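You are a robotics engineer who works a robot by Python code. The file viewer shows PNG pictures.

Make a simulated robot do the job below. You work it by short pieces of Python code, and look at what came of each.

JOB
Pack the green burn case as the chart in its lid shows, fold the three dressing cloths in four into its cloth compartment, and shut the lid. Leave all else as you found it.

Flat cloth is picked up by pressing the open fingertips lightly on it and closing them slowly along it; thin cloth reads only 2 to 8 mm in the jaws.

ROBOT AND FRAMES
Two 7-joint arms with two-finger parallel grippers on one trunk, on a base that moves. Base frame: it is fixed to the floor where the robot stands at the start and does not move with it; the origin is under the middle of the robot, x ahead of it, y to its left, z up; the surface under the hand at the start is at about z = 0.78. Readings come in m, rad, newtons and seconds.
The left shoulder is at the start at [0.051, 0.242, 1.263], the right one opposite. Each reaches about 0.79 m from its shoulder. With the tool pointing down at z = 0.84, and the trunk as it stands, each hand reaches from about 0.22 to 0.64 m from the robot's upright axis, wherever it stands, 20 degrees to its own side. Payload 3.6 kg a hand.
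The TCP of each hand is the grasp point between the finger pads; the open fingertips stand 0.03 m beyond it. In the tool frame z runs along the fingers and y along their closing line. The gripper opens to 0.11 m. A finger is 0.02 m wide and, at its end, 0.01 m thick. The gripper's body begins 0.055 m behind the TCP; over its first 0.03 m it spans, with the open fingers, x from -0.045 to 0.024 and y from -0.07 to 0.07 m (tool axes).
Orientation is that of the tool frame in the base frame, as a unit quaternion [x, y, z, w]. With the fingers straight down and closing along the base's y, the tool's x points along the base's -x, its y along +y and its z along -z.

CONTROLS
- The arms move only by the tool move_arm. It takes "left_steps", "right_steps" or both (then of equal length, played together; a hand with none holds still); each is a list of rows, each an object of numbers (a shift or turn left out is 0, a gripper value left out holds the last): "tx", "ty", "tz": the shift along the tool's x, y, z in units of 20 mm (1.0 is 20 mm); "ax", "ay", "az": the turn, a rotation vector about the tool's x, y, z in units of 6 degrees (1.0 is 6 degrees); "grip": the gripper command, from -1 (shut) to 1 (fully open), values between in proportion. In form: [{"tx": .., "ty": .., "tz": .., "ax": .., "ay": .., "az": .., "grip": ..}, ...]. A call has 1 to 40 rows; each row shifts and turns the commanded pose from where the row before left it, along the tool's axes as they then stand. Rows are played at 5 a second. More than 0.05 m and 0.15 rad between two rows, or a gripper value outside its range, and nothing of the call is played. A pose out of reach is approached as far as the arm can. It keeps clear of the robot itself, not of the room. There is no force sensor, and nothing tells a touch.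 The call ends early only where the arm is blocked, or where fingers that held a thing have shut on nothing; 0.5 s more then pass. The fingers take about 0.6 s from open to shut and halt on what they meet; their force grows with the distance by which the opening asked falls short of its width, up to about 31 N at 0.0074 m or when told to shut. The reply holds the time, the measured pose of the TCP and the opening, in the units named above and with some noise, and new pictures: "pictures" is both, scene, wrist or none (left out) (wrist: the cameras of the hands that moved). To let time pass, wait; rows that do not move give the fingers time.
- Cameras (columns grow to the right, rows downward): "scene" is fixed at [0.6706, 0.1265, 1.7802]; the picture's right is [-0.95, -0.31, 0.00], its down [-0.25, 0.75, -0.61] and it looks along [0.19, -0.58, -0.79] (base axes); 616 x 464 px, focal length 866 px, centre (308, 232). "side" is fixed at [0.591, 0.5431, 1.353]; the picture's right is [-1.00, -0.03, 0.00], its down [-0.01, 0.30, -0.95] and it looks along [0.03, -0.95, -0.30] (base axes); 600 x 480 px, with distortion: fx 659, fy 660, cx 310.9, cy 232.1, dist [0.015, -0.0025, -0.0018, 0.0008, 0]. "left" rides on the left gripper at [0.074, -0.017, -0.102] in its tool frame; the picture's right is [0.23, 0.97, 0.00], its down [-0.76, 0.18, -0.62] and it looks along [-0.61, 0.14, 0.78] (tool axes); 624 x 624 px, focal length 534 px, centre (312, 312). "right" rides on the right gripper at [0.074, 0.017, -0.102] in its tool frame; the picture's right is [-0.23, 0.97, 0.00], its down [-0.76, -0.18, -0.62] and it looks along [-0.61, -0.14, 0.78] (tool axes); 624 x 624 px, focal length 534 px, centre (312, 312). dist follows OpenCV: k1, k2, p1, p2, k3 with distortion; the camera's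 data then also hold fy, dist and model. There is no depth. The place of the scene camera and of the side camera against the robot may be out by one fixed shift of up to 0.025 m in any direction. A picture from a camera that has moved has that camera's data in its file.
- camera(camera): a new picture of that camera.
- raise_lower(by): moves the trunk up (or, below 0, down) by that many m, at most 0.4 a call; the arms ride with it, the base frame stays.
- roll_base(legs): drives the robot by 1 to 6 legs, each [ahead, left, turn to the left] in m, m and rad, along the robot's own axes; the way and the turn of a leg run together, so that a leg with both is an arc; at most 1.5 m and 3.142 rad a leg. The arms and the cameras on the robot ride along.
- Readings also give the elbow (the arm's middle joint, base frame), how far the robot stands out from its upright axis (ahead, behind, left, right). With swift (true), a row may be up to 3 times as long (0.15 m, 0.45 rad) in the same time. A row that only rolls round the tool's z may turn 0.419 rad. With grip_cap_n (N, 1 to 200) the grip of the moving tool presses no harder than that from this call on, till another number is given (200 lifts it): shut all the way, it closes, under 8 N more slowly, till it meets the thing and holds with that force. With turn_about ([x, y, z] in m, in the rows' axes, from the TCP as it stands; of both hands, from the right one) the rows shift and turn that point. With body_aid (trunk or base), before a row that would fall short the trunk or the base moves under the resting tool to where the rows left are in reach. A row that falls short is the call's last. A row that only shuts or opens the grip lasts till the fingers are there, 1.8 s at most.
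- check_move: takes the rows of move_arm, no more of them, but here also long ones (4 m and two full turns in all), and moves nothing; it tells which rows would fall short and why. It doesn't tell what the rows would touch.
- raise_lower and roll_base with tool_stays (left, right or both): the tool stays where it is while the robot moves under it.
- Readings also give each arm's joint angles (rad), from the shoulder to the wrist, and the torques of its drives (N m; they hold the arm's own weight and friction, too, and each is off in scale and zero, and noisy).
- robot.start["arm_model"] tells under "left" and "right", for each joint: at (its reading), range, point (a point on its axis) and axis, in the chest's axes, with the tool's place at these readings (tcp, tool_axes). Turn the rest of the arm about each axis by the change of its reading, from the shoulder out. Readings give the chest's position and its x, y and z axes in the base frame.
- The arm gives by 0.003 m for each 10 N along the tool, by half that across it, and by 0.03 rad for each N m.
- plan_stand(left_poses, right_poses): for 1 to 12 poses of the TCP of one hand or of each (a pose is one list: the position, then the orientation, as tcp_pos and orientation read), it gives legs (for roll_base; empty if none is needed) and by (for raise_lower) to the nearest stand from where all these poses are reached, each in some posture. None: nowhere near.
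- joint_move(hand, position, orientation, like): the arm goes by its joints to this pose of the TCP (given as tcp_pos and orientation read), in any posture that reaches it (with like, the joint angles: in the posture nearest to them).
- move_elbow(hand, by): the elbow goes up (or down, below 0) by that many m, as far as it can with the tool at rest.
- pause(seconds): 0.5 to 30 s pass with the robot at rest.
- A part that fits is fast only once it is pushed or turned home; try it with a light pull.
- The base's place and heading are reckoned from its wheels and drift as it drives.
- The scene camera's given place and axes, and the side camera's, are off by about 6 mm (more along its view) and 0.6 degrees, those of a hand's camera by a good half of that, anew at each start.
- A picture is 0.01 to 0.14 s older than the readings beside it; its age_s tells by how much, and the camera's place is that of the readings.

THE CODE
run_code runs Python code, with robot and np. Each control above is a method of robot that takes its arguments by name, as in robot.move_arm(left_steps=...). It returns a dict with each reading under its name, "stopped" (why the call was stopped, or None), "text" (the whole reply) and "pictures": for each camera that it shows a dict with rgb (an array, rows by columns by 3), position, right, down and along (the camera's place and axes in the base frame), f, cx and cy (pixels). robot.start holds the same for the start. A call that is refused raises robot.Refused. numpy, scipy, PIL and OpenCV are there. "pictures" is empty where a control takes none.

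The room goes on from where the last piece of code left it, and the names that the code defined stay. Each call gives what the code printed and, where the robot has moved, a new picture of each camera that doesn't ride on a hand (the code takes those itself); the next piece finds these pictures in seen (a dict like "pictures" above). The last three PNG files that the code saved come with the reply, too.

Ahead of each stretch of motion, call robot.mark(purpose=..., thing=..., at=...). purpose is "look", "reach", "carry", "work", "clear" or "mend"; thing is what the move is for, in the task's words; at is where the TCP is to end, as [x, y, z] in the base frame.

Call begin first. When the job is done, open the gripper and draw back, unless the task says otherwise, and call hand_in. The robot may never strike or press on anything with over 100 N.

Request:
begin()

```text
The code runs in /workdir/runs/start0.
clock: 0.0
left_tcp_pos: [0.4137, 0.0206, 1.1694]
left_orientation: [-0.002, 1.0, -0.003, 0.002]
left_width: 0.1098
left_joint angles: [2.087, 0.276, -1.768, 1.733, 2.492, -1.724, 1.923]
left_joint torques: [19.09, 3.88, 8.08, -2.07, 0.09, -0.2, -0.11]
left_elbow: [0.334, 0.299, 1.386]
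right_tcp_pos: [0.4067, -0.3985, 1.0899]
right_orientation: [-0.002, 1.0, 0.0, -0.004]
right_width: 0.1098
right_joint angles: [1.283, -0.403, 1.075, 1.932, 0.674, 2.662, 0.625]
right_joint torques: [15.25, -0.12, -5.14, 0.93, 0.36, 0.06, -0.09]
right_elbow: [0.3331, -0.143, 1.1671]
trunk travel left (down, up): [-0.378, 0.385]
robot x, y, heading: [-0.0003, -0.0014, -0.0]
stands out: [0.47, 0.27, 0.36, 0.47]
chest position: [0.0318, -0.0, 1.2644]
chest axes: [[0.9962, 0.0, -0.0874], [0.0, 1.0, 0.0001], [0.0874, -0.0001, 0.9962]]
at 0 s; pictures: scene, side
```

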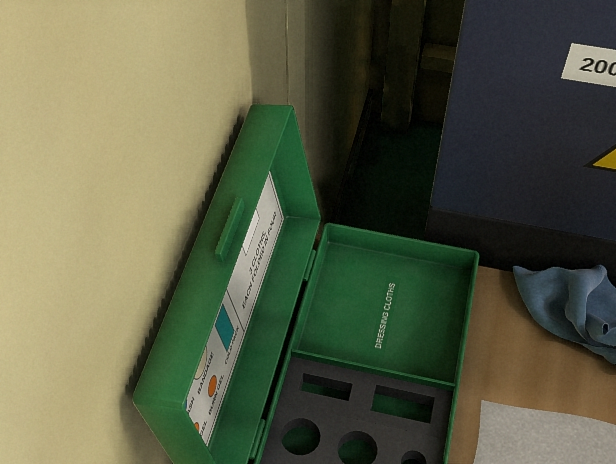

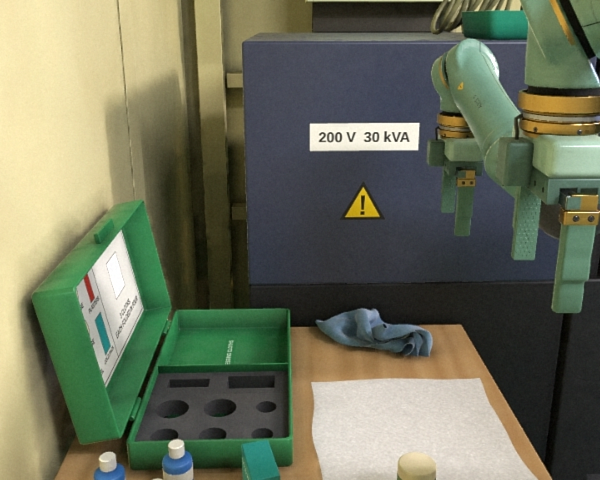

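```python
import numpy as np, cv2, json
from PIL import Image
print(robot.start.keys())
for k,v in robot.start.items():
    if k not in('pictures','text'): print(k,v)
P={}
for c in ['left','right','scene','side']:
    r=robot.camera(camera=c)
    P[c]=r['pictures'][c]
    print(c,{k:v for k,v in P[c].items() if k!='rgb'})
    Image.fromarray(P[c]['rgb']).save(f'{c}0.png')
Image.fromarray(P['left']['rgb']).resize((1248,1248),Image.LANCZOS).save('a.png')
Image.fromarray(P['right']['rgb']).resize((1248,1248),Image.LANCZOS).save('b.png')
Image.fromarray(P['side']['rgb']).resize((1200,960),Image.LANCZOS).save('c.png')
```

```text
dict_keys(['stopped', 'text', 'clock', 'left_tcp_pos', 'left_orientation', 'left_width', 'left_joint angles', 'left_joint torques', 'left_elbow', 'right_tcp_pos', 'right_orientation', 'right_width', 'right_joint angles', 'right_joint torques', 'right_elbow', 'trunk travel left (down, up)', 'robot x, y, heading', 'stands out', 'chest position', 'chest axes', 'pictures', 'arm_model'])
stopped None
clock 0.0
left_tcp_pos [0.4137, 0.0206, 1.1694]
left_orientation [-0.002, 1.0, -0.003, 0.002]
left_width 0.1098
left_joint angles [2.087, 0.276, -1.768, 1.733, 2.492, -1.724, 1.923]
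left_joint torques [19.09, 3.88, 8.08, -2.07, 0.09, -0.2, -0.11]
left_elbow [0.334, 0.299, 1.386]
right_tcp_pos [0.4067, -0.3985, 1.0899]
right_orientation [-0.002, 1.0, 0.0, -0.004]
right_width 0.1098
right_joint angles [1.283, -0.403, 1.075, 1.932, 0.674, 2.662, 0.625]
right_joint torques [15.25, -0.12, -5.14, 0.93, 0.36, 0.06, -0.09]
right_elbow [0.3331, -0.143, 1.1671]
trunk travel left (down, up) [-0.378, 0.385]
robot x, y, heading [-0.0003, -0.0014, -0.0]
stands out [0.47, 0.27, 0.36, 0.47]
chest position [0.0318, -0.0, 1.2644]
chest axes [[0.9962, 0.0, -0.0874], [0.0, 1.0, 0.0001], [0.0874, -0.0001, 0.9962]]
arm_model {'left': {'at': [2.08776, 0.27576, -1.76715, 1.73224, 2.4932, -1.72386, 1.92265], 'range': [[-1.15192, 2.96706], [-0.40143, 2.56563], [-2.56563, 2.56563], [0.03491, 2.51327], [-2.86234, 2.86234], [-2.86234, 2.86234], [-3.00197, 3.00197]], 'point': [[0.0193, 0.1737, 0.0002], [0.0193, 0.2418, 0.0002], [0.0976, 0.2673, 0.0448], [0.2898, 0.2992, 0.1476], [0.3329, 0.2128, 0.1507], [0.3701, 0.0218, 0.1285], [0.3752, 0.0215, 0.0737]], 'axis': [[0.0, -1.0, 0.0001], [-0.4947, 0.0, 0.869], [-0.8362, -0.2723, -0.476], [0.439, 0.1877, -0.8786], [-0.1899, 0.9752, 0.1135], [-0.8573, 0.297, 0.4206], [-0.0932, 0.0052, 0.9956]], 'slides': [False, False, False, False, False, False, False], 'tcp': [0.3878, 0.0208, -0.0607], 'tool_axes': [[-0.9956, -0.005, -0.0931], [-0.0045, 1.0, -0.0057], [0.0932, -0.0052, -0.9956]]}, 'right': {'at': [1.28334, -0.40387, 1.076, 1.9326, 0.67352, 2.6611, 0.62448], 'range': [[-1.15192, 2.96706], [-0.40143, 2.56563], [-2.56563, 2.56563], [0.03491, 2.51327], [-2.86234, 2.86234], [-2.86234, 2.86234], [-3.00197, 3.00197]], 'point': [[0.0193, -0.1736, 0.0002], [0.0193, -0.2416, 0.0002], [0.1019, -0.2049, -0.0241], [0.3081, -0.1426, -0.0705], [0.3484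, -0.2229, -0.0346], [0.3726, -0.3983, 0.0489], [0.377, -0.3983, -0.0059]], 'axis': [[0.0, -1.0, 0.0001], [-0.2829, -0.0001, -0.9591], [0.882, 0.3929, -0.2602], [-0.07, -0.4367, -0.8969], [0.1237, -0.8959, 0.4266], [0.5491, -0.7, -0.4567], [0.0813, -0.0005, -0.9967]], 'slides': [False, False, False, False, False, False, False], 'tcp': [0.388, -0.3984, -0.1404], 'tool_axes': [[-0.9967, -0.0055, -0.0813], [-0.0054, 1.0, -0.0009], [0.0813, -0.0005, -0.9967]]}}
left {'position': array([0.3386, 0.0042, 1.2712]), 'right': array([-0.2335,  0.9723, -0.006 ]), 'down': array([0.7559, 0.1855, 0.6279]), 'along': array([ 0.6116,  0.1421, -0.7783]), 'f': 533.6, 'cx': 312.0, 'cy': 312.0, 'age_s': 0.05}
right {'position': array([ 0.3339, -0.3809,  1.1918]), 'right': array([ 2.203e-01,  9.755e-01, -6.000e-04]), 'down': array([ 0.7657, -0.1725,  0.6196]), 'along': array([ 0.6043, -0.1369, -0.7849]), 'f': 533.6, 'cx': 312.0, 'cy': 312.0, 'age_s': 0.048}
scene {'position': array([0.6706, 0.1265, 1.7802]), 'right': array([-0.9497, -0.3131,  0.    ]), 'down': array([-0.2483,  0.7532, -0.6091]), 'along': array([ 0.1907, -0.5784, -0.7931]), 'f': 865.8, 'cx': 308.0, 'cy': 232.0, 'age_s': 0.061}
side {'position': array([0.591 , 0.5431, 1.353 ]), 'right': array([-0.9996, -0.0282,  0.    ]), 'down': array([-0.0084,  0.2993, -0.9541]), 'along': array([ 0.0269, -0.9537, -0.2994]), 'f': 659.0, 'cx': 310.9, 'cy': 232.1, 'fy': 660.0, 'dist': array([ 0.015 , -0.0025, -0.0018,  0.0008,  0.    ]), 'model': 'radial', 'age_s': 0.056}
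at 0 s; pictures: a.png, b.png, c.png
```

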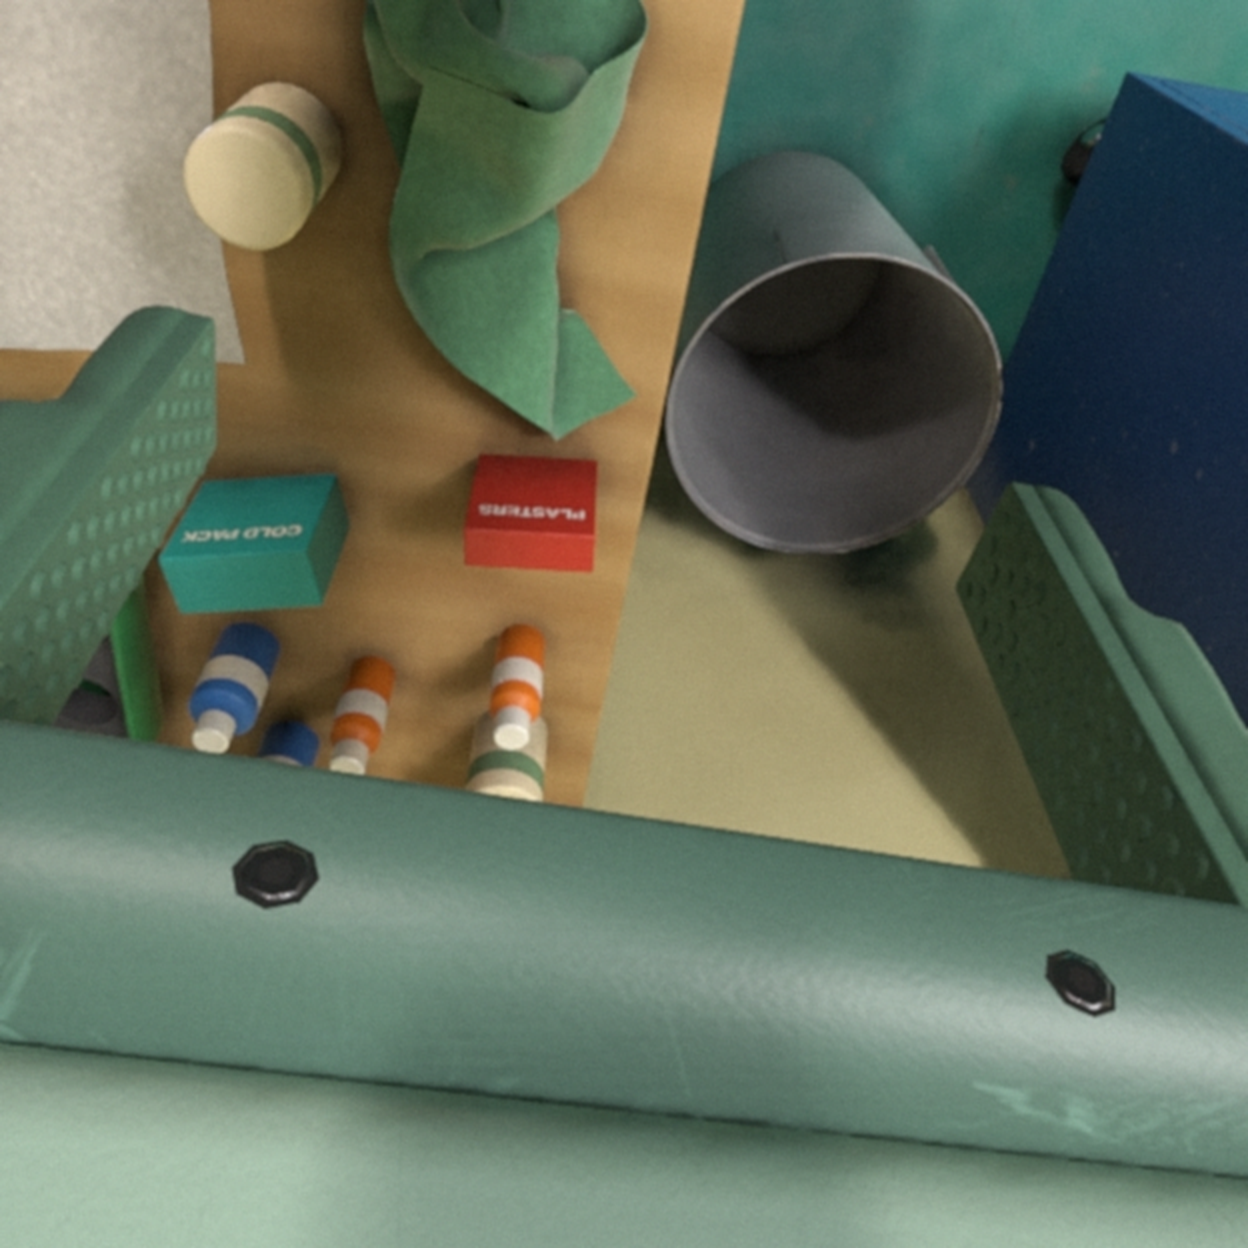

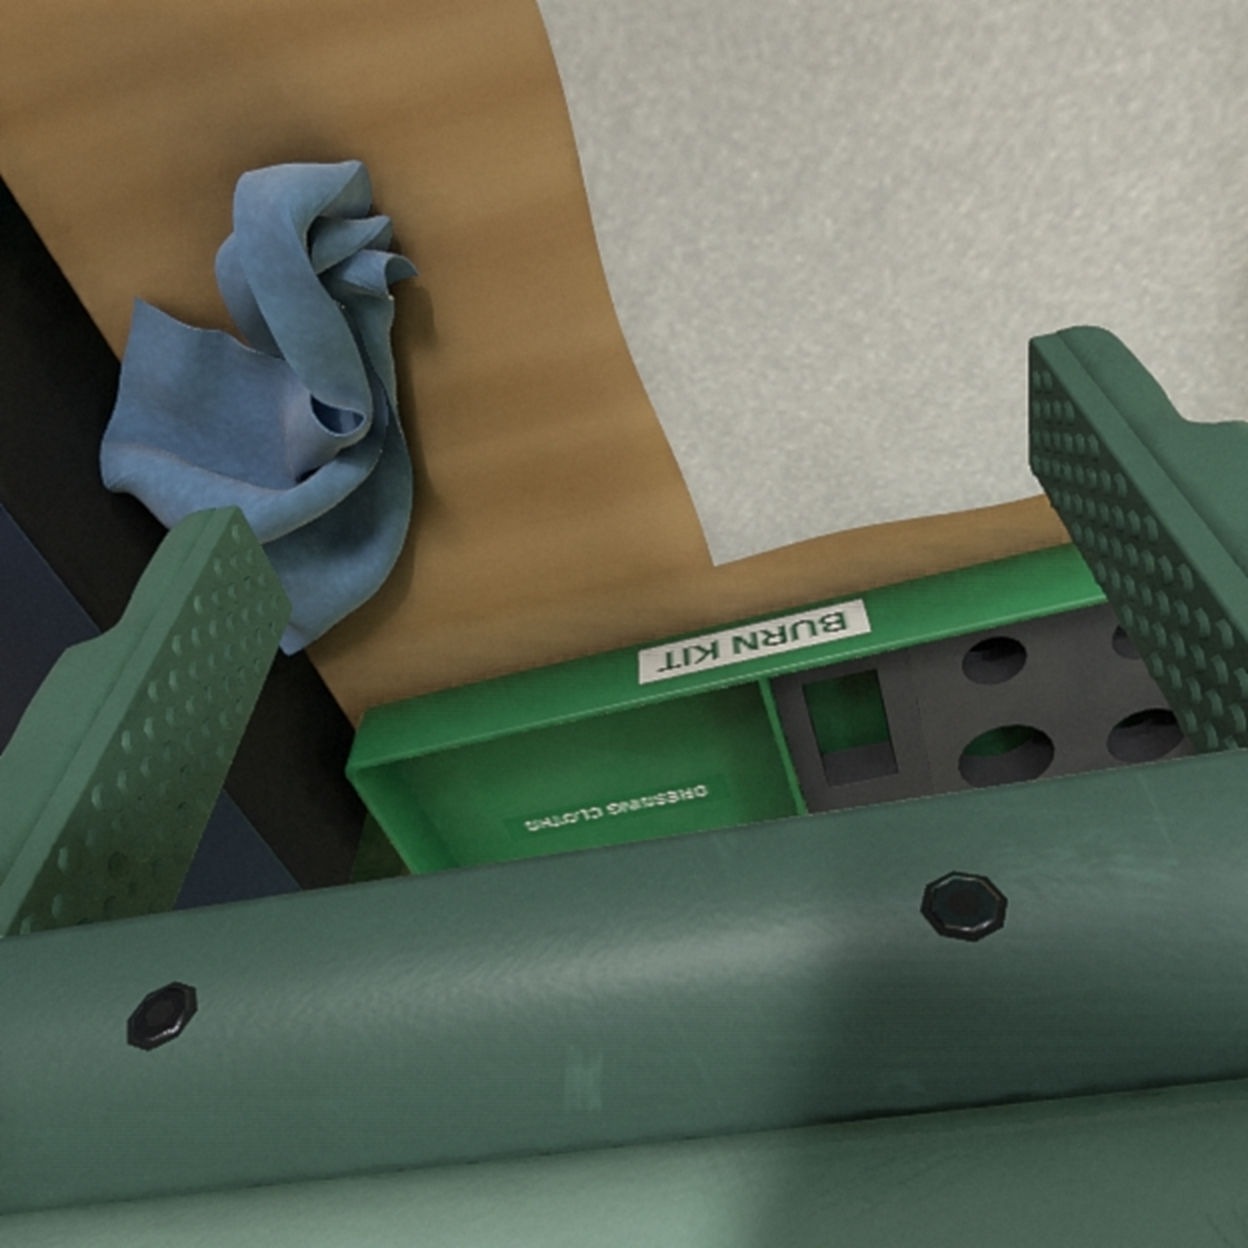

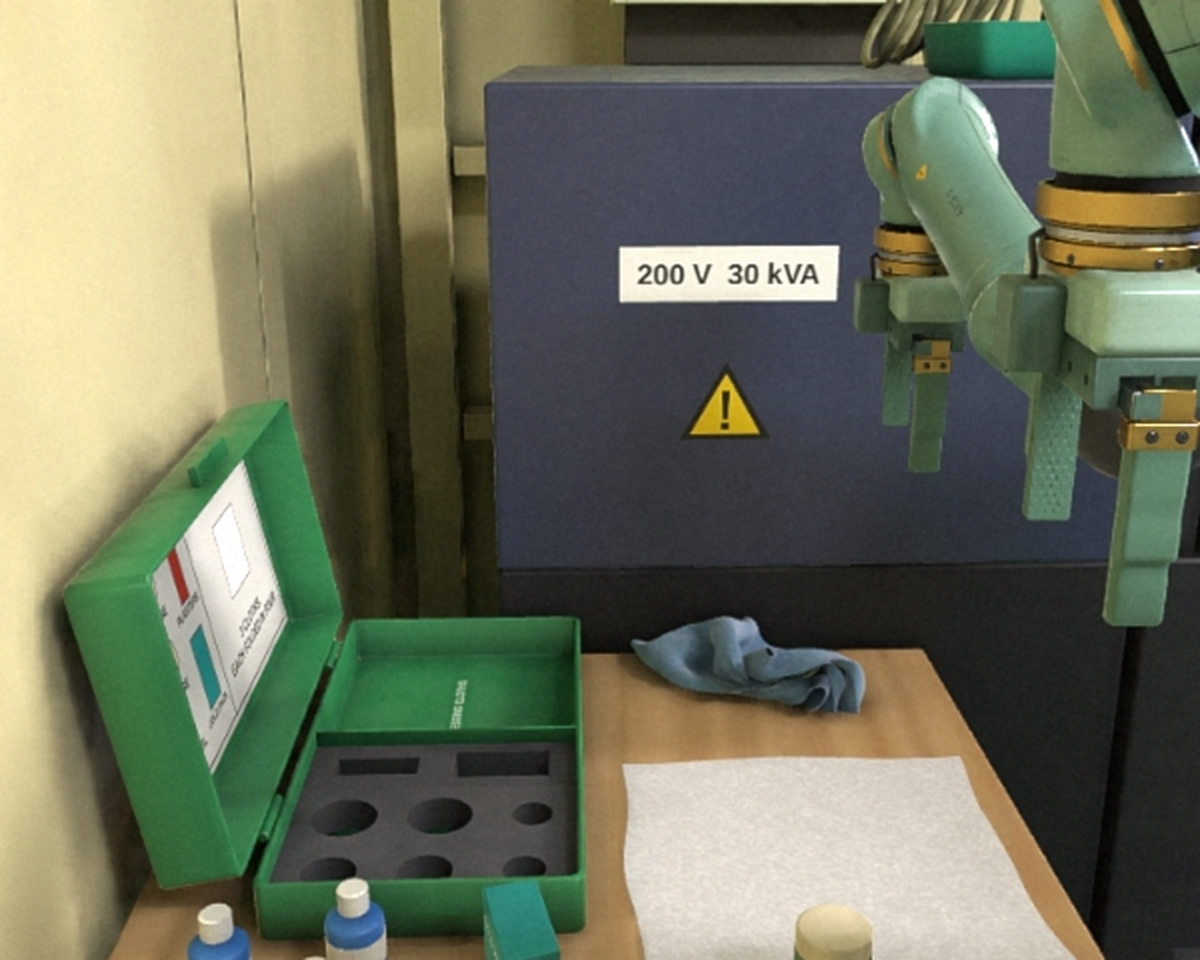

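```python
from scipy.spatial.transform import Rotation as Rot, Slerp
def ray(c,u,v):
    if 'dist' in c and c.get('dist') is not None:
        K=np.array([[c['f'],0,c['cx']],[0,c.get('fy',c['f']),c['cy']],[0,0,1.]])
        x,y=cv2.undistortPoints(np.array([[[u,v]]],float),K,np.array(c['dist'],float))[0,0]
    else:
        x=(u-c['cx'])/c['f'];y=(v-c['cy'])/c['f']
    d=np.array(c['along'])+x*np.array(c['right'])+y*np.array(c['down'])
    return np.array(c['position'],float),d/np.linalg.norm(d)
def onz(c,u,v,z):
    o,d=ray(c,u,v); return o+d*(z-o[2])/d[2]
def proj(c,p):
    p=np.asarray(p,float); q=p-np.array(c['position'])
    z=q@np.array(c['along']); x=q@np.array(c['right'])/z; y=q@np.array(c['down'])/z
    if 'dist' in c and c.get('dist') is not None:
        k1,k2,p1,p2,k3=c['dist']; r2=x*x+y*y; s=1+k1*r2+k2*r2*r2+k3*r2**3
        x,y=x*s+2*p1*x*y+p2*(r2+2*x*x), y*s+p1*(r2+2*y*y)+2*p2*x*y
    return np.stack([c['cx']+c['f']*x,c['cy']+c.get('fy',c['f'])*y],-1)
def tri(obs):
    A=np.zeros((3,3));b=np.zeros(3)
    rs=[ray(*o) for o in obs]
    for o,d in rs:
        M=np.eye(3)-np.outer(d,d);A+=M;b+=M@o
    p=np.linalg.solve(A,b)
    return p.round(4),[round(float(np.linalg.norm(np.cross(p-o,d))),4) for o,d in rs]
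def ortho(c,z,x0=0.2,x1=1.0,y0=-0.75,y1=0.3,s=1000,grid=0.05):
    # up = +x, left = +y
    H=int((x1-x0)*s);W=int((y1-y0)*s)
    X=x1-np.arange(H)[:,None]/s+np.zeros((1,W));Y=y1-np.arange(W)[None,:]/s+np.zeros((H,1))
    pts=np.stack([X,Y,np.full_like(X,z)],-1)
    uv=proj(c,pts).astype(np.float32)
    bad=((pts-np.array(c['position']))@np.array(c['along']))<0.01
    uv[bad]=-10
    im=cv2.remap(c['rgb'],uv[...,0]-0.5,uv[...,1]-0.5,cv2.INTER_CUBIC)
    im=np.ascontiguousarray(im)
    if grid:
        ov=im.copy()
        for x in np.arange(np.ceil(x0/grid-1e-6)*grid,x1,grid):
            r=int(round((x1-x)*s));cv2.line(ov,(0,r),(W,r),(255,255,0),1);cv2.putText(im,f'{x:.2f}',(2,r-2),0,0.45,(255,255,0),1);cv2.putText(ov,f'{x:.2f}',(2,r-2),0,0.45,(255,255,0),1)
        for y in np.arange(np.ceil(y0/grid-1e-6)*grid,y1,grid):
            r=int(round((y1-y)*s));cv2.line(ov,(r,0),(r,H),(255,255,0),1);cv2.putText(im,f'{y:.2f}',(r+1,12),0,0.4,(255,255,0),1);cv2.putText(ov,f'{y:.2f}',(r+1,12),0,0.4,(255,255,0),1)
        im=cv2.addWeighted(im,0.7,ov,0.3,0)
    return im
def save(im,n): Image.fromarray(im).save(n)
def crop(c,u0,v0,u1,v1,k=4,grid=20):
    im=np.ascontiguousarray(cv2.resize(c['rgb'][v0:v1,u0:u1],None,fx=k,fy=k,interpolation=cv2.INTER_CUBIC))
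    if grid:
        for u in range(int(np.ceil(u0/grid))*grid,u1,grid):
            cv2.line(im,(int((u-u0)*k),0),(int((u-u0)*k),8),(255,255,0),1);cv2.putText(im,str(u),(int((u-u0)*k)+2,18),0,0.4,(255,255,0),1)
        for v in range(int(np.ceil(v0/grid))*grid,v1,grid):
            cv2.line(im,(0,int((v-v0)*k)),(8,int((v-v0)*k)),(255,255,0),1);cv2.putText(im,str(v),(10,int((v-v0)*k)+4),0,0.4,(255,255,0),1)
    return im
P0=P
save(ortho(P['left'],0.78),'a.png');save(ortho(P['right'],0.78),'b.png');save(ortho(P['side'],0.78),'c.png')
```

```text
at 0 s; pictures: a.png, b.png, c.png
```

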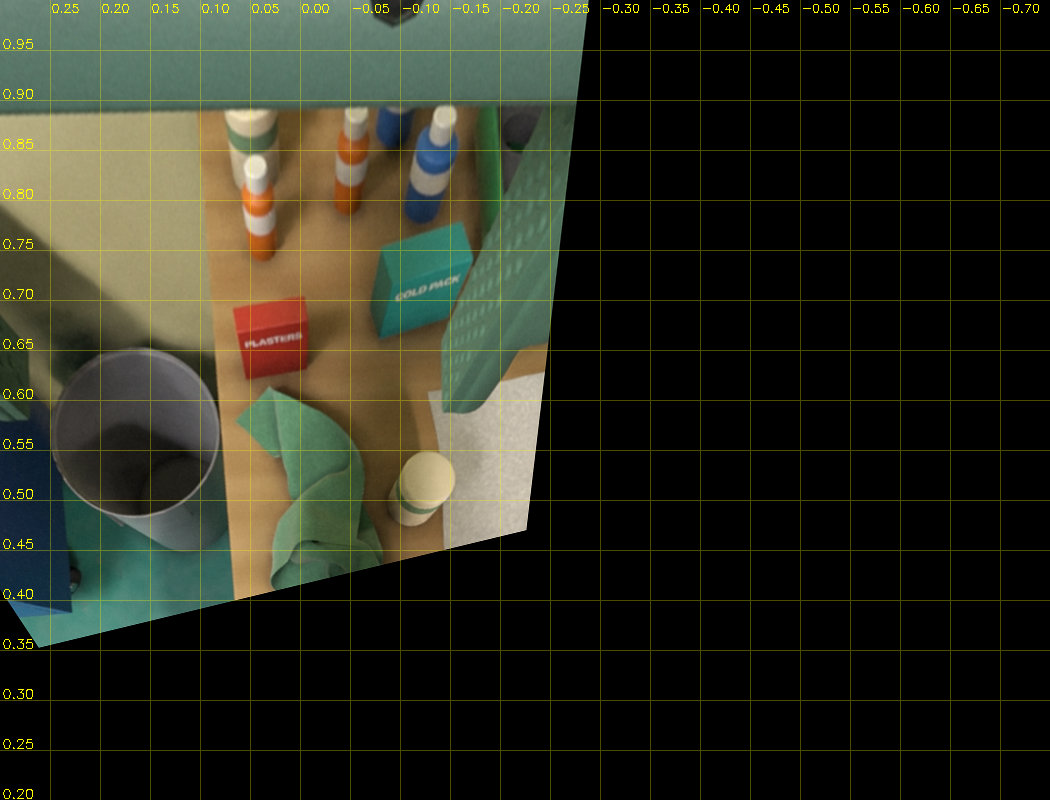

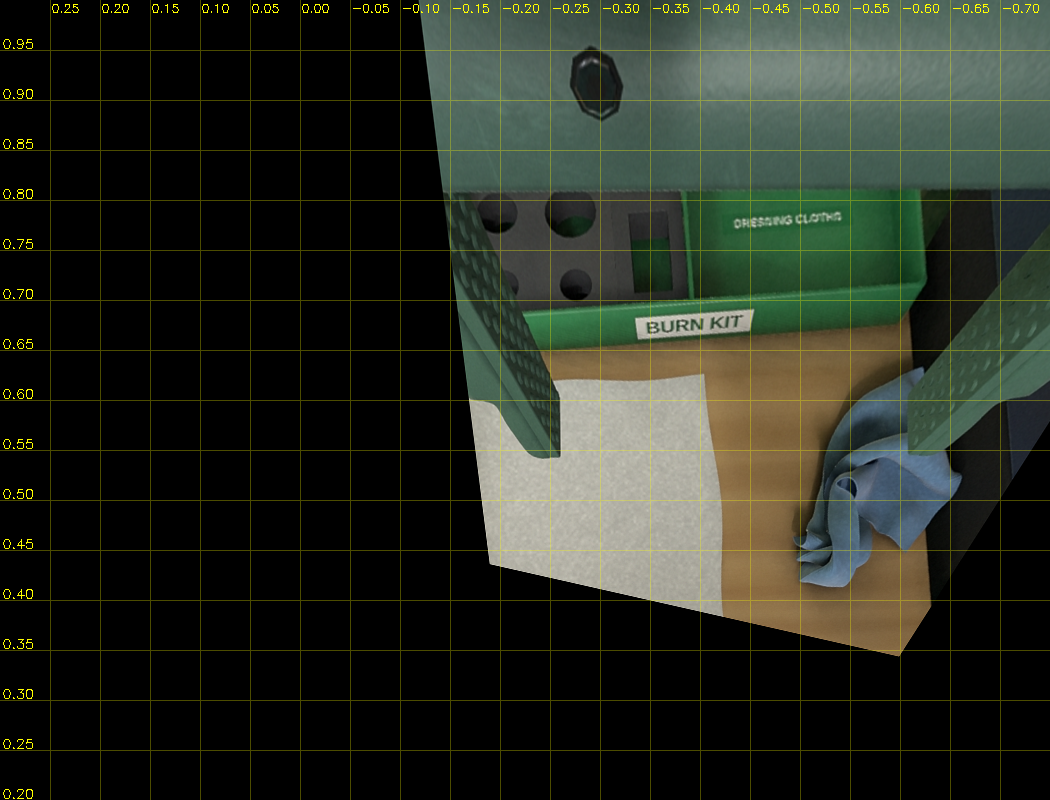

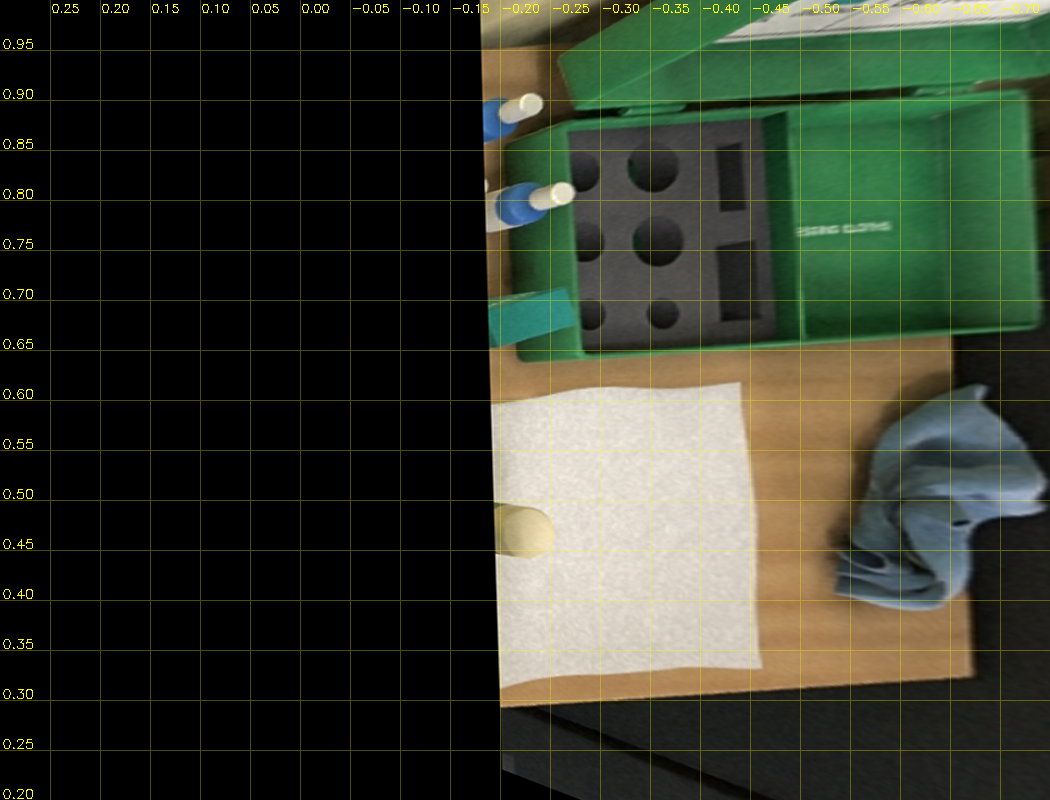

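```python
save(crop(P['scene'],120,90,500,464,3),'a.png');save(crop(P['side'],20,190,320,480,4),'b.png');save(crop(P['right'],150,230,624,450,3),'c.png')
```

```text
at 0 s; pictures: a.png, b.png, c.png
```

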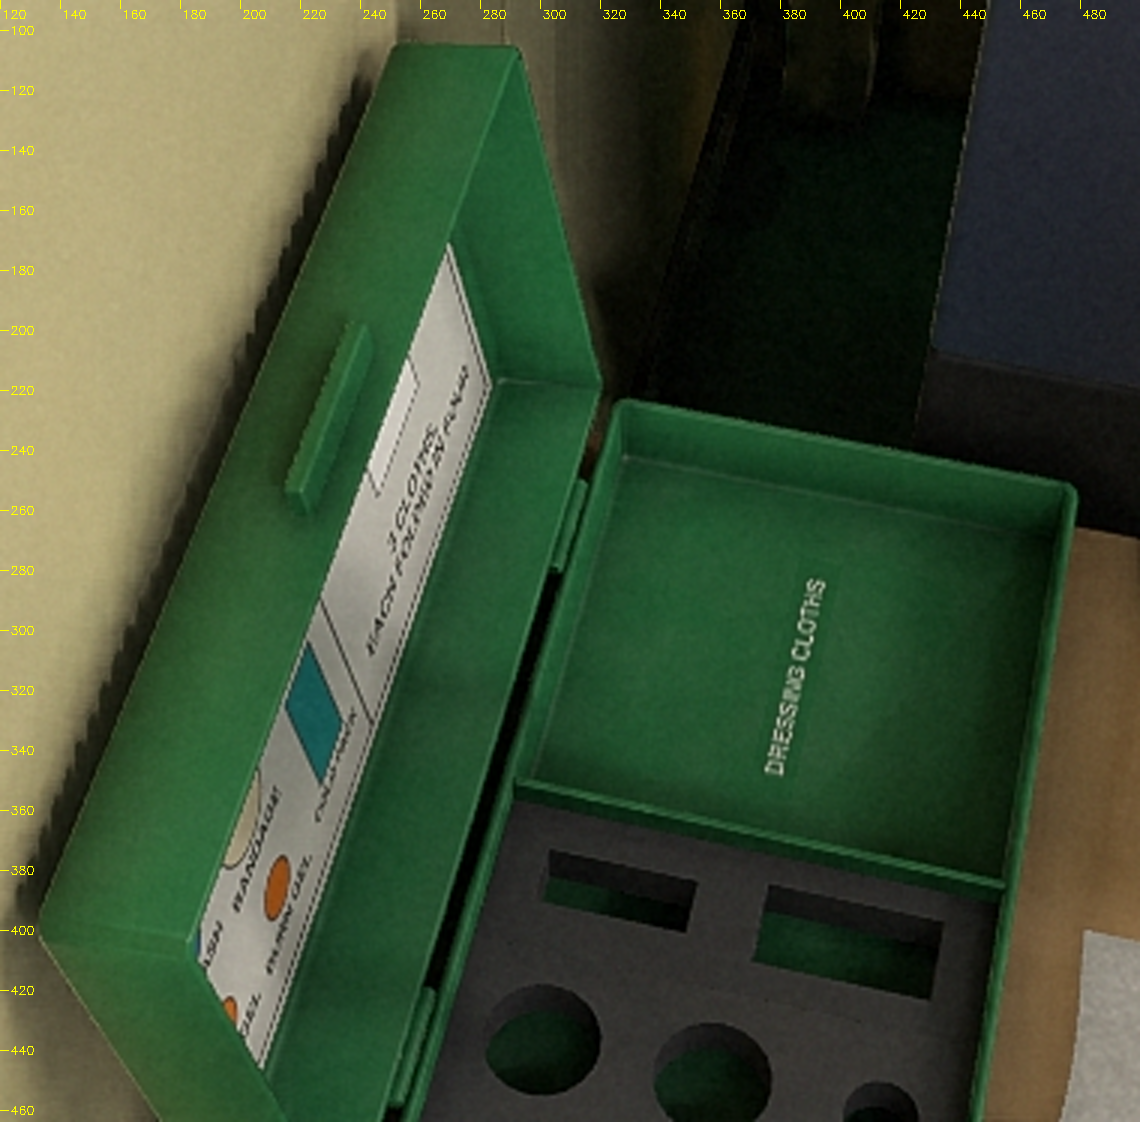

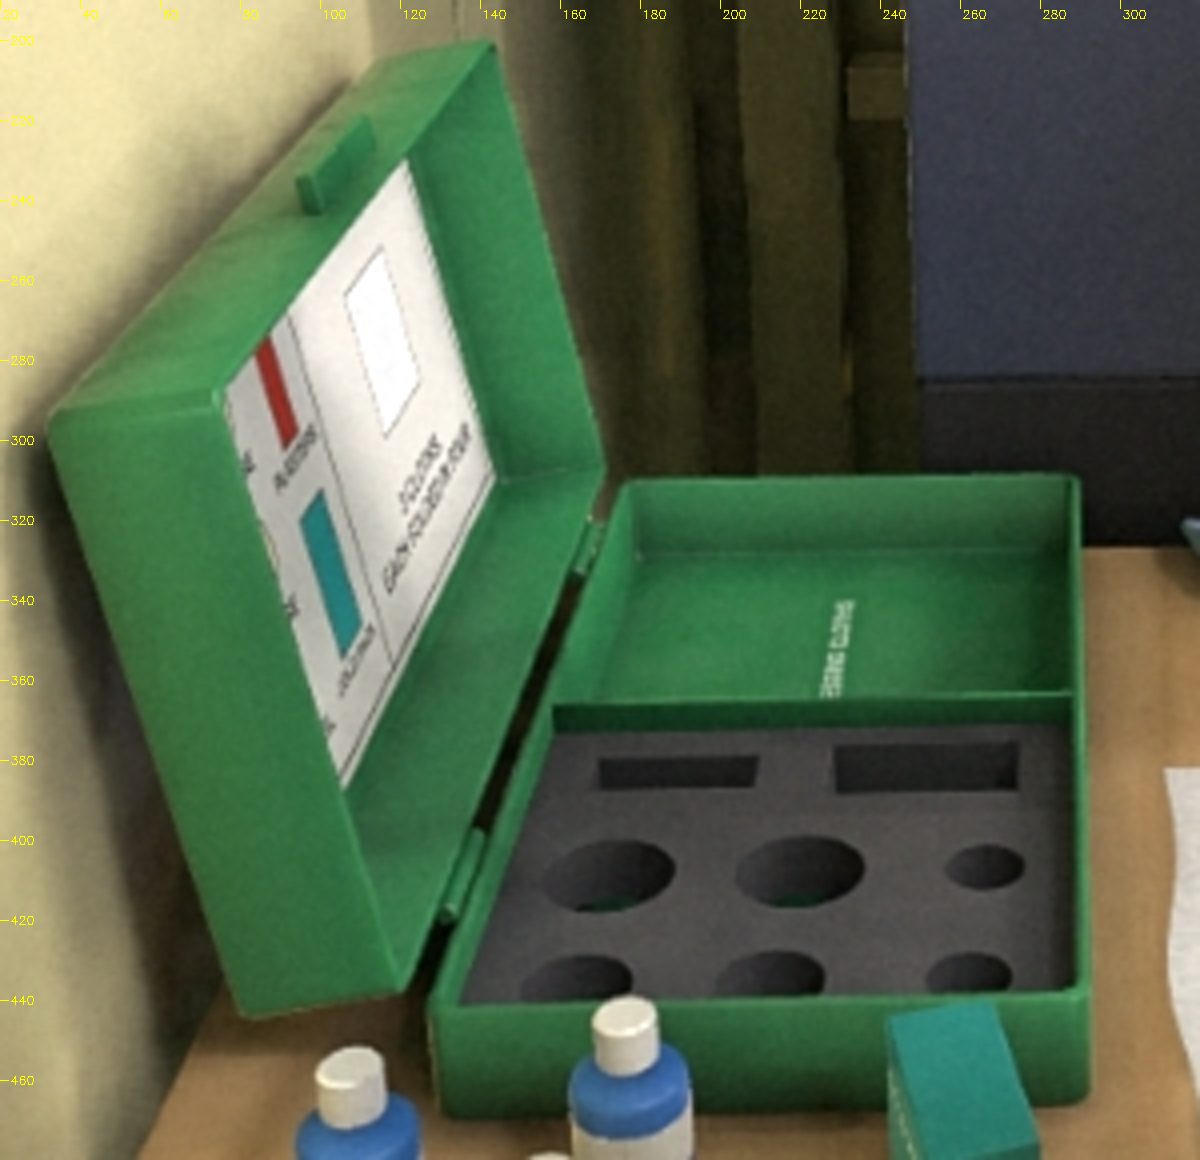

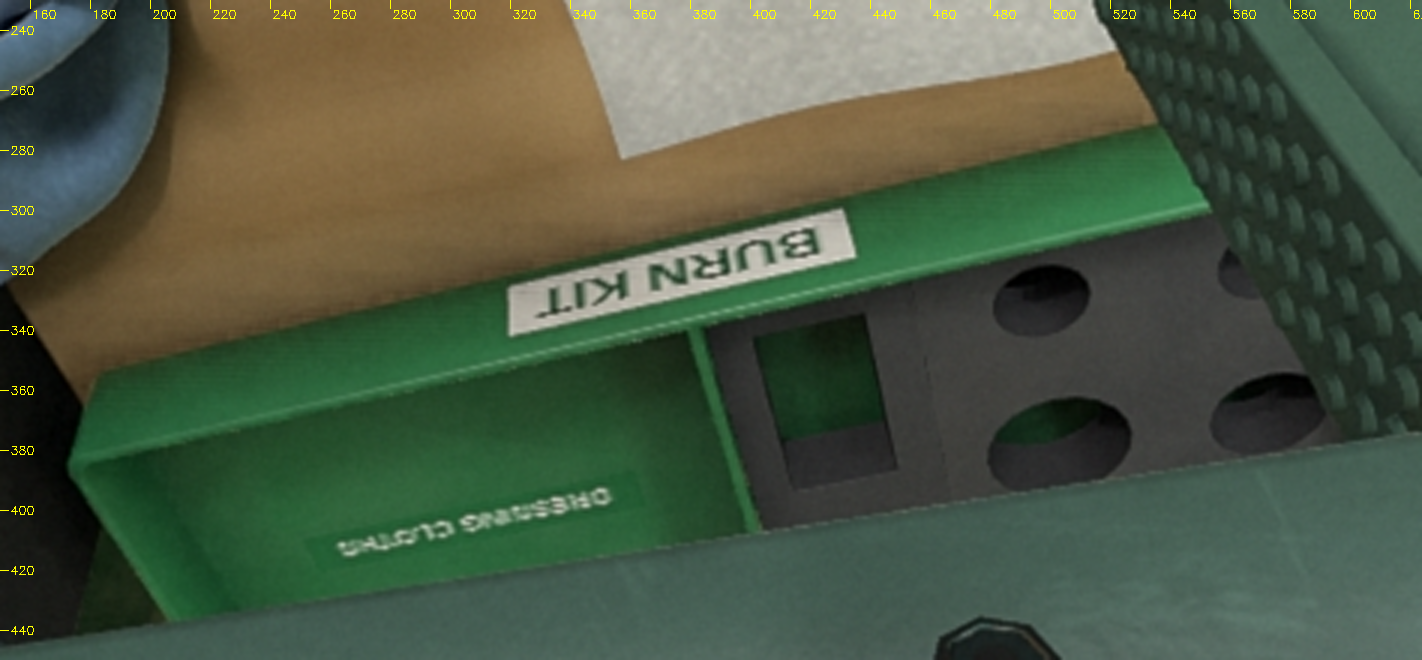

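```python
L={'A':dict(right=(357.5,282.7),scene=(481.5,400.3),side=(311.3,382)),
'B':dict(right=(173.5,385.5),scene=(478.5,252),side=(289.5,309.3)),
'C':dict(right=(381.5,339.5),scene=(455,385),side=(288,363.3)),
'D1':dict(right=(401,342),scene=(434,397.5),side=(274.7,375.5)),
'D2':dict(right=(438,334.3),scene=(429.7,423),side=(274.3,387.3)),
'D3':dict(right=(413.5,393.3),scene=(376.5,385),side=(228.7,376.3)),
'D4':dict(right=(449,386),scene=(370.5,410),side=(229,388.3)),
'E':dict(right=(497,330),side=(266.2,406.5)),
'F':dict(right=(503,379),scene=(357.5,450),side=(220,407.8))}
for k,o in L.items():
    print(k,tri([(P[c],*uv) for c,uv in o.items()]), tri([(P[c],*uv) for c,uv in o.items() if c!='right']) if len(o)==3 else '')
D=[0,1,0,0]
for name,lp,rp in [('items',[[0.865,-0.09,0.85]+D,[0.82,0.045,0.85]+D,[0.49,-0.11,0.85]+D,[0.83,-0.2,0.85]+D],None),('R',None,[[0.865,-0.09,0.85]+D,[0.83,-0.35,0.85]+D,[0.49,-0.11,0.85]+D,[0.83,-0.5,0.85]+D])]:
    try:
        kw={}
        if lp: kw['left_poses']=lp
        if rp: kw['right_poses']=rp
        print(name,robot.plan_stand(**kw)['text'])
    except Exception as e: print(name,e)
```

```text
A (array([ 0.6168, -0.4044,  0.7989]), [0.004, 0.0028, 0.0017]) (array([ 0.6181, -0.4057,  0.7999]), [0.001, 0.001])
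B (array([ 0.665 , -0.5931,  0.8422]), [0.005, 0.0045, 0.0024]) (array([ 0.6659, -0.5978,  0.8417]), [0.0023, 0.0023])
C (array([ 0.6535, -0.3922,  0.839 ]), [0.0042, 0.0028, 0.0016]) (array([ 0.6548, -0.3941,  0.8396]), [0.0008, 0.0008])
D1 (array([ 0.6734, -0.3755,  0.8256]), [0.0048, 0.003, 0.0023]) (array([ 0.6749, -0.3764,  0.8275]), [0.001, 0.001])
D2 (array([ 0.671 , -0.3414,  0.8254]), [0.0043, 0.0026, 0.002]) (array([ 0.6725, -0.3427,  0.8266]), [0.0006, 0.0006])
D3 (array([ 0.7449, -0.3709,  0.8251]), [0.0045, 0.0019, 0.0029]) (array([ 0.746 , -0.3702,  0.8286]), [0.0003, 0.0003])
D4 (array([ 0.7411, -0.3359,  0.8255]), [0.0042, 0.0036, 0.0022]) (array([ 0.7424, -0.3369,  0.827 ]), [0.002, 0.002])
E (array([ 0.6768, -0.2876,  0.8253]), [0.0032, 0.0032]) 
F (array([ 0.744 , -0.2831,  0.8246]), [0.0042, 0.0015, 0.0028]) (array([ 0.7451, -0.2827,  0.8277]), [0.0002, 0.0002])
items legs: [[0.15, -0.225, 0.0], [0.0, 0.0, -1.047]]
by: 0.0
R legs: [[0.15, -0.3, 0.0], [0.0, 0.0, 1.047]]
by: -0.1
at 0 s; pictures: scene, side
```

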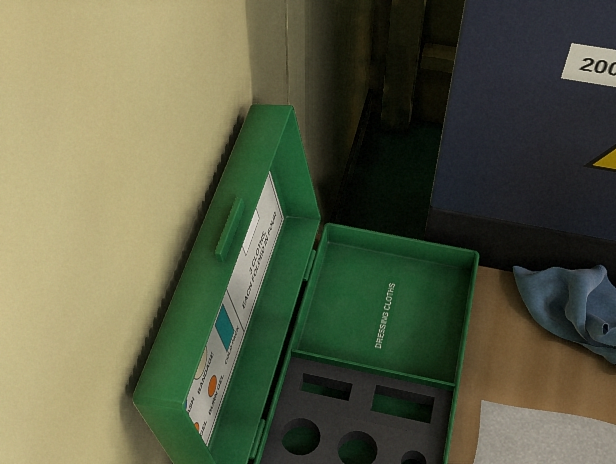

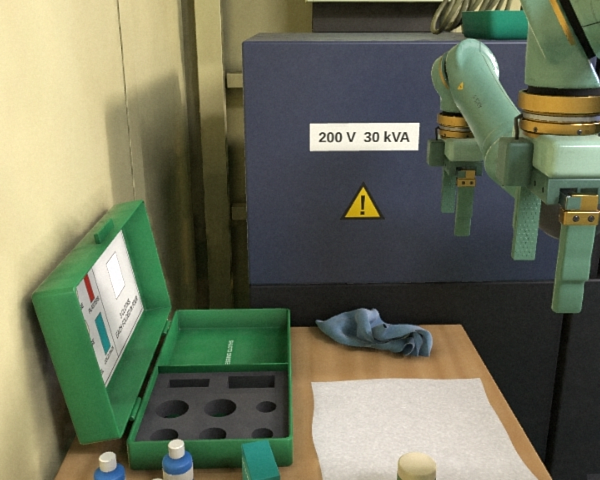

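```python
S=robot.start
def Rm(q): return Rot.from_quat(q).as_matrix()
im=crop(P['side'],420,170,600,330,6)
for h in ['left','right']:
    p=np.array(S[h+'_tcp_pos']);R=Rm(S[h+'_orientation'])
    for sy in(-1,1):
        for sx in (-1,1):
            for yy in (0.055,0.065):
                u,v=proj(P['side'],p+R@np.array([0.01*sx,sy*yy,0.03]))
                cv2.circle(im,(int((u-420)*6),int((v-170)*6)),2,(255,0,0),-1)
save(im,'a.png')
save(crop(P['left'],40,200,340,420,4),'b.png')
save(crop(P['side'],60,420,480,480,3),'c.png')
```

```text
at 0 s; pictures: a.png, b.png, c.png
```

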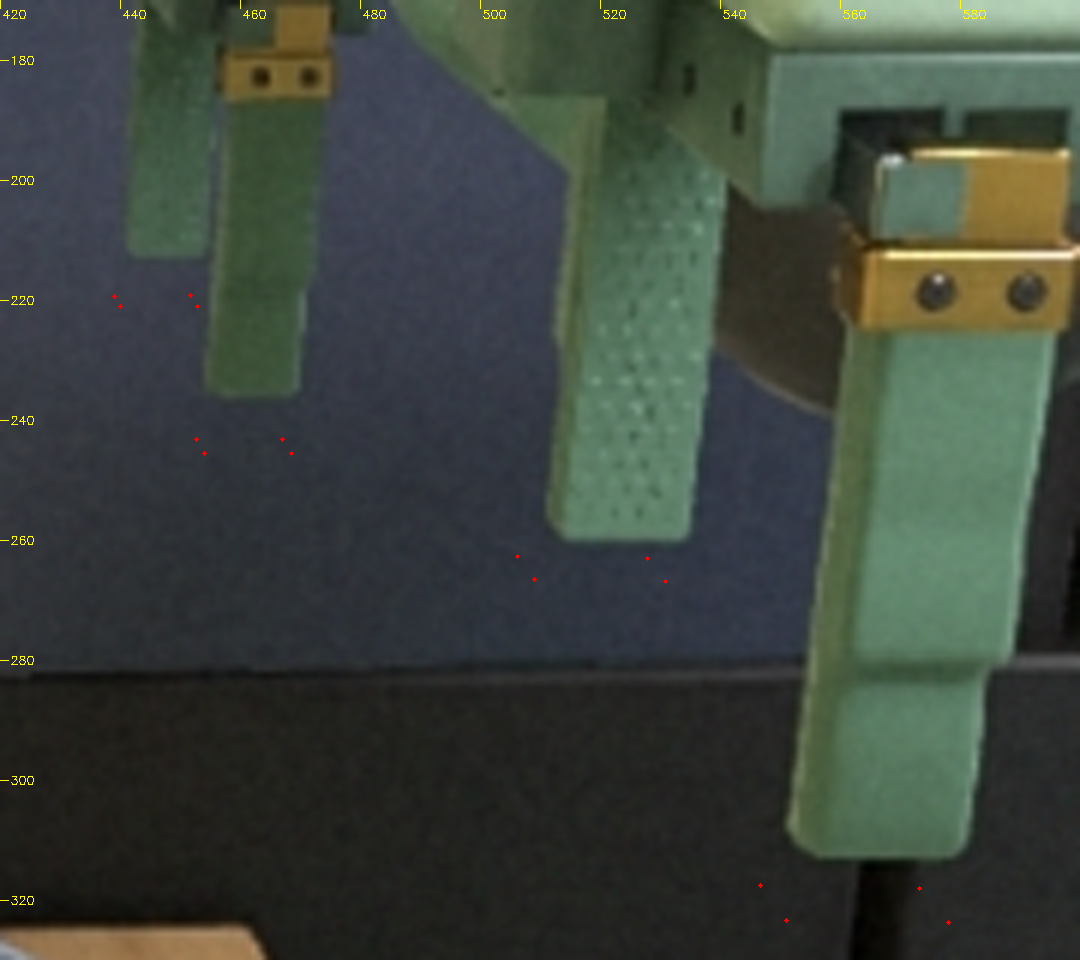

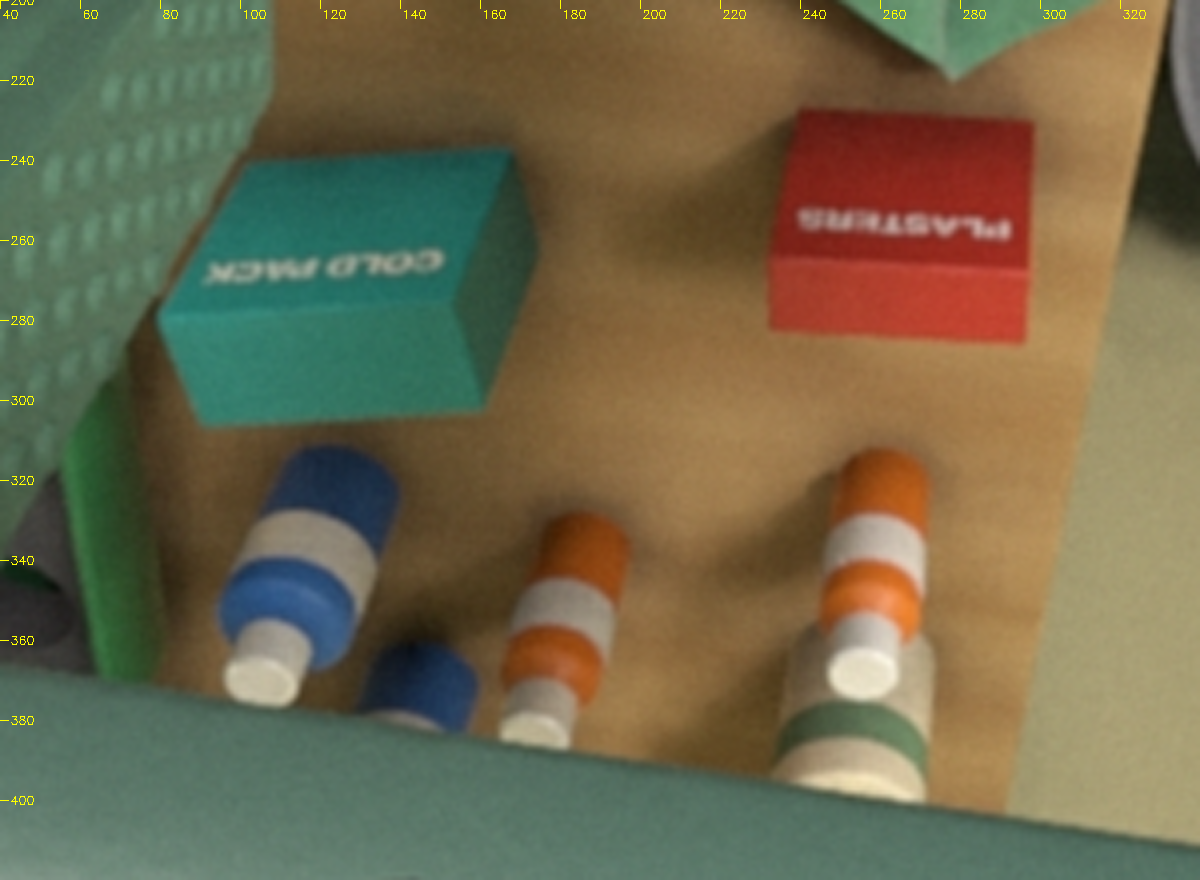

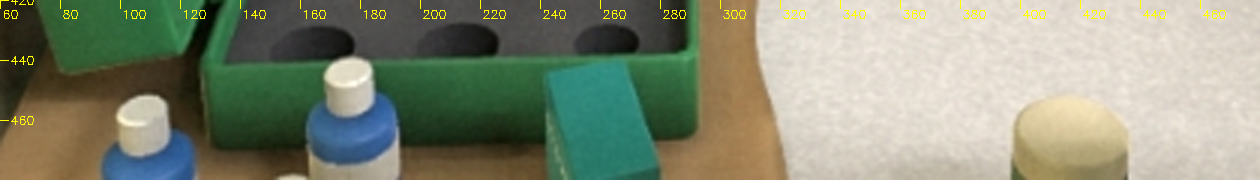

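```python
from scipy.optimize import least_squares
def adj(c,dp,dr):
    R=Rot.from_rotvec(dr).as_matrix(); o=dict(c)
    o['position']=np.array(c['position'])+dp
    for k in('right','down','along'): o[k]=R@np.array(c[k])
    return o
L.update({'ew1':dict(left=(105.5,369.5),side=(176.3,444)),'cp_fr':dict(left=(90.5,306.3),side=(242,444)),'cp_nr':dict(left=(79.5,278.3),side=(268,440.3)),'cp_nl':dict(left=(153.5,275),side=(279.3,476.5)),'b1':dict(left=(127,91),side=(417,464.5))})
pl=np.array(S['left_tcp_pos']);Rl=Rm(S['left_orientation']);pr=np.array(S['right_tcp_pos']);Rr=Rm(S['right_orientation'])
known=[(pl+Rl@[0,.065,.03],(568.3,313)),(pl+Rl@[0,-.055,.03],(524.2,260.2)),(pr+Rr@[0,.065,.03],(462.3,236.2)),(pr+Rr@[0,-.055,.03],(448,212.8))]
names=list(L);cams=['scene','side','left','right']
X0=np.concatenate([np.zeros(3+24+6)]+[tri([(P[c],*uv) for c,uv in L[k].items()])[0] for k in names])
def unpack(x):
    C={}
    for i,c in enumerate(cams):
        dp=x[3+6*i:6+6*i]+(x[:3] if i<2 else x[27+3*(i-2):30+3*(i-2)]); C[c]=adj(P0[c],dp,x[6+6*i:9+6*i])
    return C
def res(x):
    C=unpack(x);r=[x[:3]/0.015,x[27:33]/0.002]
    for i in range(4):
        r+= [x[3+6*i:6+6*i]/(0.004 if i<2 else 0.002),x[6+6*i:9+6*i]/(0.007 if i<2 else 0.005)]
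    for j,k in enumerate(names):
        for c,uv in L[k].items(): r.append((proj(C[c],x[33+3*j:36+3*j])-uv)/0.7)
    for j,(p,uv) in enumerate(known): r.append((proj(C['side'],p+x[27+3*(j//2):30+3*(j//2)])-uv)/0.7)
    return np.concatenate(r)
sol=least_squares(res,X0);x=sol.x
np.set_printoptions(precision=4,suppress=True,linewidth=160)
print(sol.cost,x[:3],x[3:27].reshape(4,6),x[27:33])
for j,k in enumerate(names):print(k,x[33+3*j:36+3*j])
C0=unpack(x)
CAL={c:(x[:3]+x[3+6*i:6+6*i],x[6+6*i:9+6*i]) for i,c in enumerate(cams[:2])}
# arm model
AM=S['arm_model']
def fk_chest(h,q):
    m=AM[h];R=np.eye(3);t=np.zeros(3);pts=[];axs=[]
    for i in range(7):
        a=np.array(m['axis'][i]);a/=np.linalg.norm(a);p=np.array(m['point'][i])
        pts.append(R@p+t);axs.append(R@a)
        Ri=Rot.from_rotvec(a*(q[i]-m['at'][i])).as_matrix()
        t=t+R@(p-Ri@p);R=R@Ri
    return R@np.array(m['tcp'])+t,R@np.array(m['tool_axes']).T,np.array(pts),np.array(axs)
p,R,pts,axs=fk_chest('left',AM['left']['at']);print(np.linalg.norm(np.diff(np.vstack([pts,p]),axis=0),axis=1))
print(np.linalg.norm(pts[3]-pts[1]),np.linalg.norm(pts[5]-pts[3]))
for by in (0,):
  for xx in (0.6,0.65,0.7,0.75,0.8):
    dz=0.85-pl[2];dx=xx-pl[0]
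    print(xx,robot.check_move(left_steps=[dict(tx=-dx/0.02,ty=0.1/0.02,tz=-dz/0.02)])['text'])
```

```text
14.466404993789984 [ 0.0067  0.0142 -0.0015] [[ 0.0006 -0.0013  0.0004 -0.0026 -0.0028 -0.0071]
 [-0.0001  0.0023 -0.0005  0.0028 -0.0017 -0.0007]
 [ 0.0015 -0.0005 -0.0013  0.0003  0.0014  0.0026]
 [-0.0001  0.0003 -0.0002  0.0032  0.0004 -0.0018]] [-0.0016  0.0007 -0.0027  0.0015 -0.001   0.0027]
A [ 0.6245 -0.4028  0.7863]
B [ 0.6725 -0.5954  0.8312]
C [ 0.6617 -0.3901  0.8282]
D1 [ 0.6819 -0.373   0.8144]
D2 [ 0.6797 -0.3381  0.8146]
D3 [ 0.7544 -0.3686  0.8146]
D4 [ 0.751  -0.3327  0.8153]
E [ 0.687  -0.2839  0.8144]
F [ 0.7537 -0.2788  0.8147]
ew1 [ 0.7788 -0.1149  0.8686]
cp_fr [ 0.7026 -0.1316  0.8591]
cp_nr [ 0.6715 -0.1414  0.858 ]
cp_nl [ 0.6523 -0.0744  0.8567]
b1 [ 0.4903 -0.104   0.8529]
[0.0681 0.0936 0.2203 0.0966 0.1959 0.055  0.135 ]
0.3133556605520315 0.2894195224928685
0.6 every row is in reach
0.65 left hand would fall short: row 1 (row 1: the arm is stretched; short by 0.063 m and 0.0 rad; the last pose is in reach with the trunk moved by -0.2 m; with body_aid the robot looks for a place from which the rows are in reach)
0.7 left hand would fall short: row 1 (row 1: the arm is stretched; short by 0.121 m and 0.0 rad; the last pose is in reach with the trunk moved by -0.3 m; with body_aid the robot looks for a place from which the rows are in reach)
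0.75 left hand would fall short: row 1 (row 1: the arm is stretched; short by 0.176 m and 0.0 rad; the last pose is in reach with the trunk moved by -0.3 m; with body_aid the robot looks for a place from which the rows are in reach)
0.8 left hand would fall short: row 1 (row 1: the arm is stretched; short by 0.229 m and 0.0 rad; no clear posture reaches the last pose from here; it does with the base 0.1 m ahead and 0.0 to the left and the trunk moved by -0.3; with body_aid the robot looks for a place from which the rows are in reach)
at 0 s; pictures: scene, side
```

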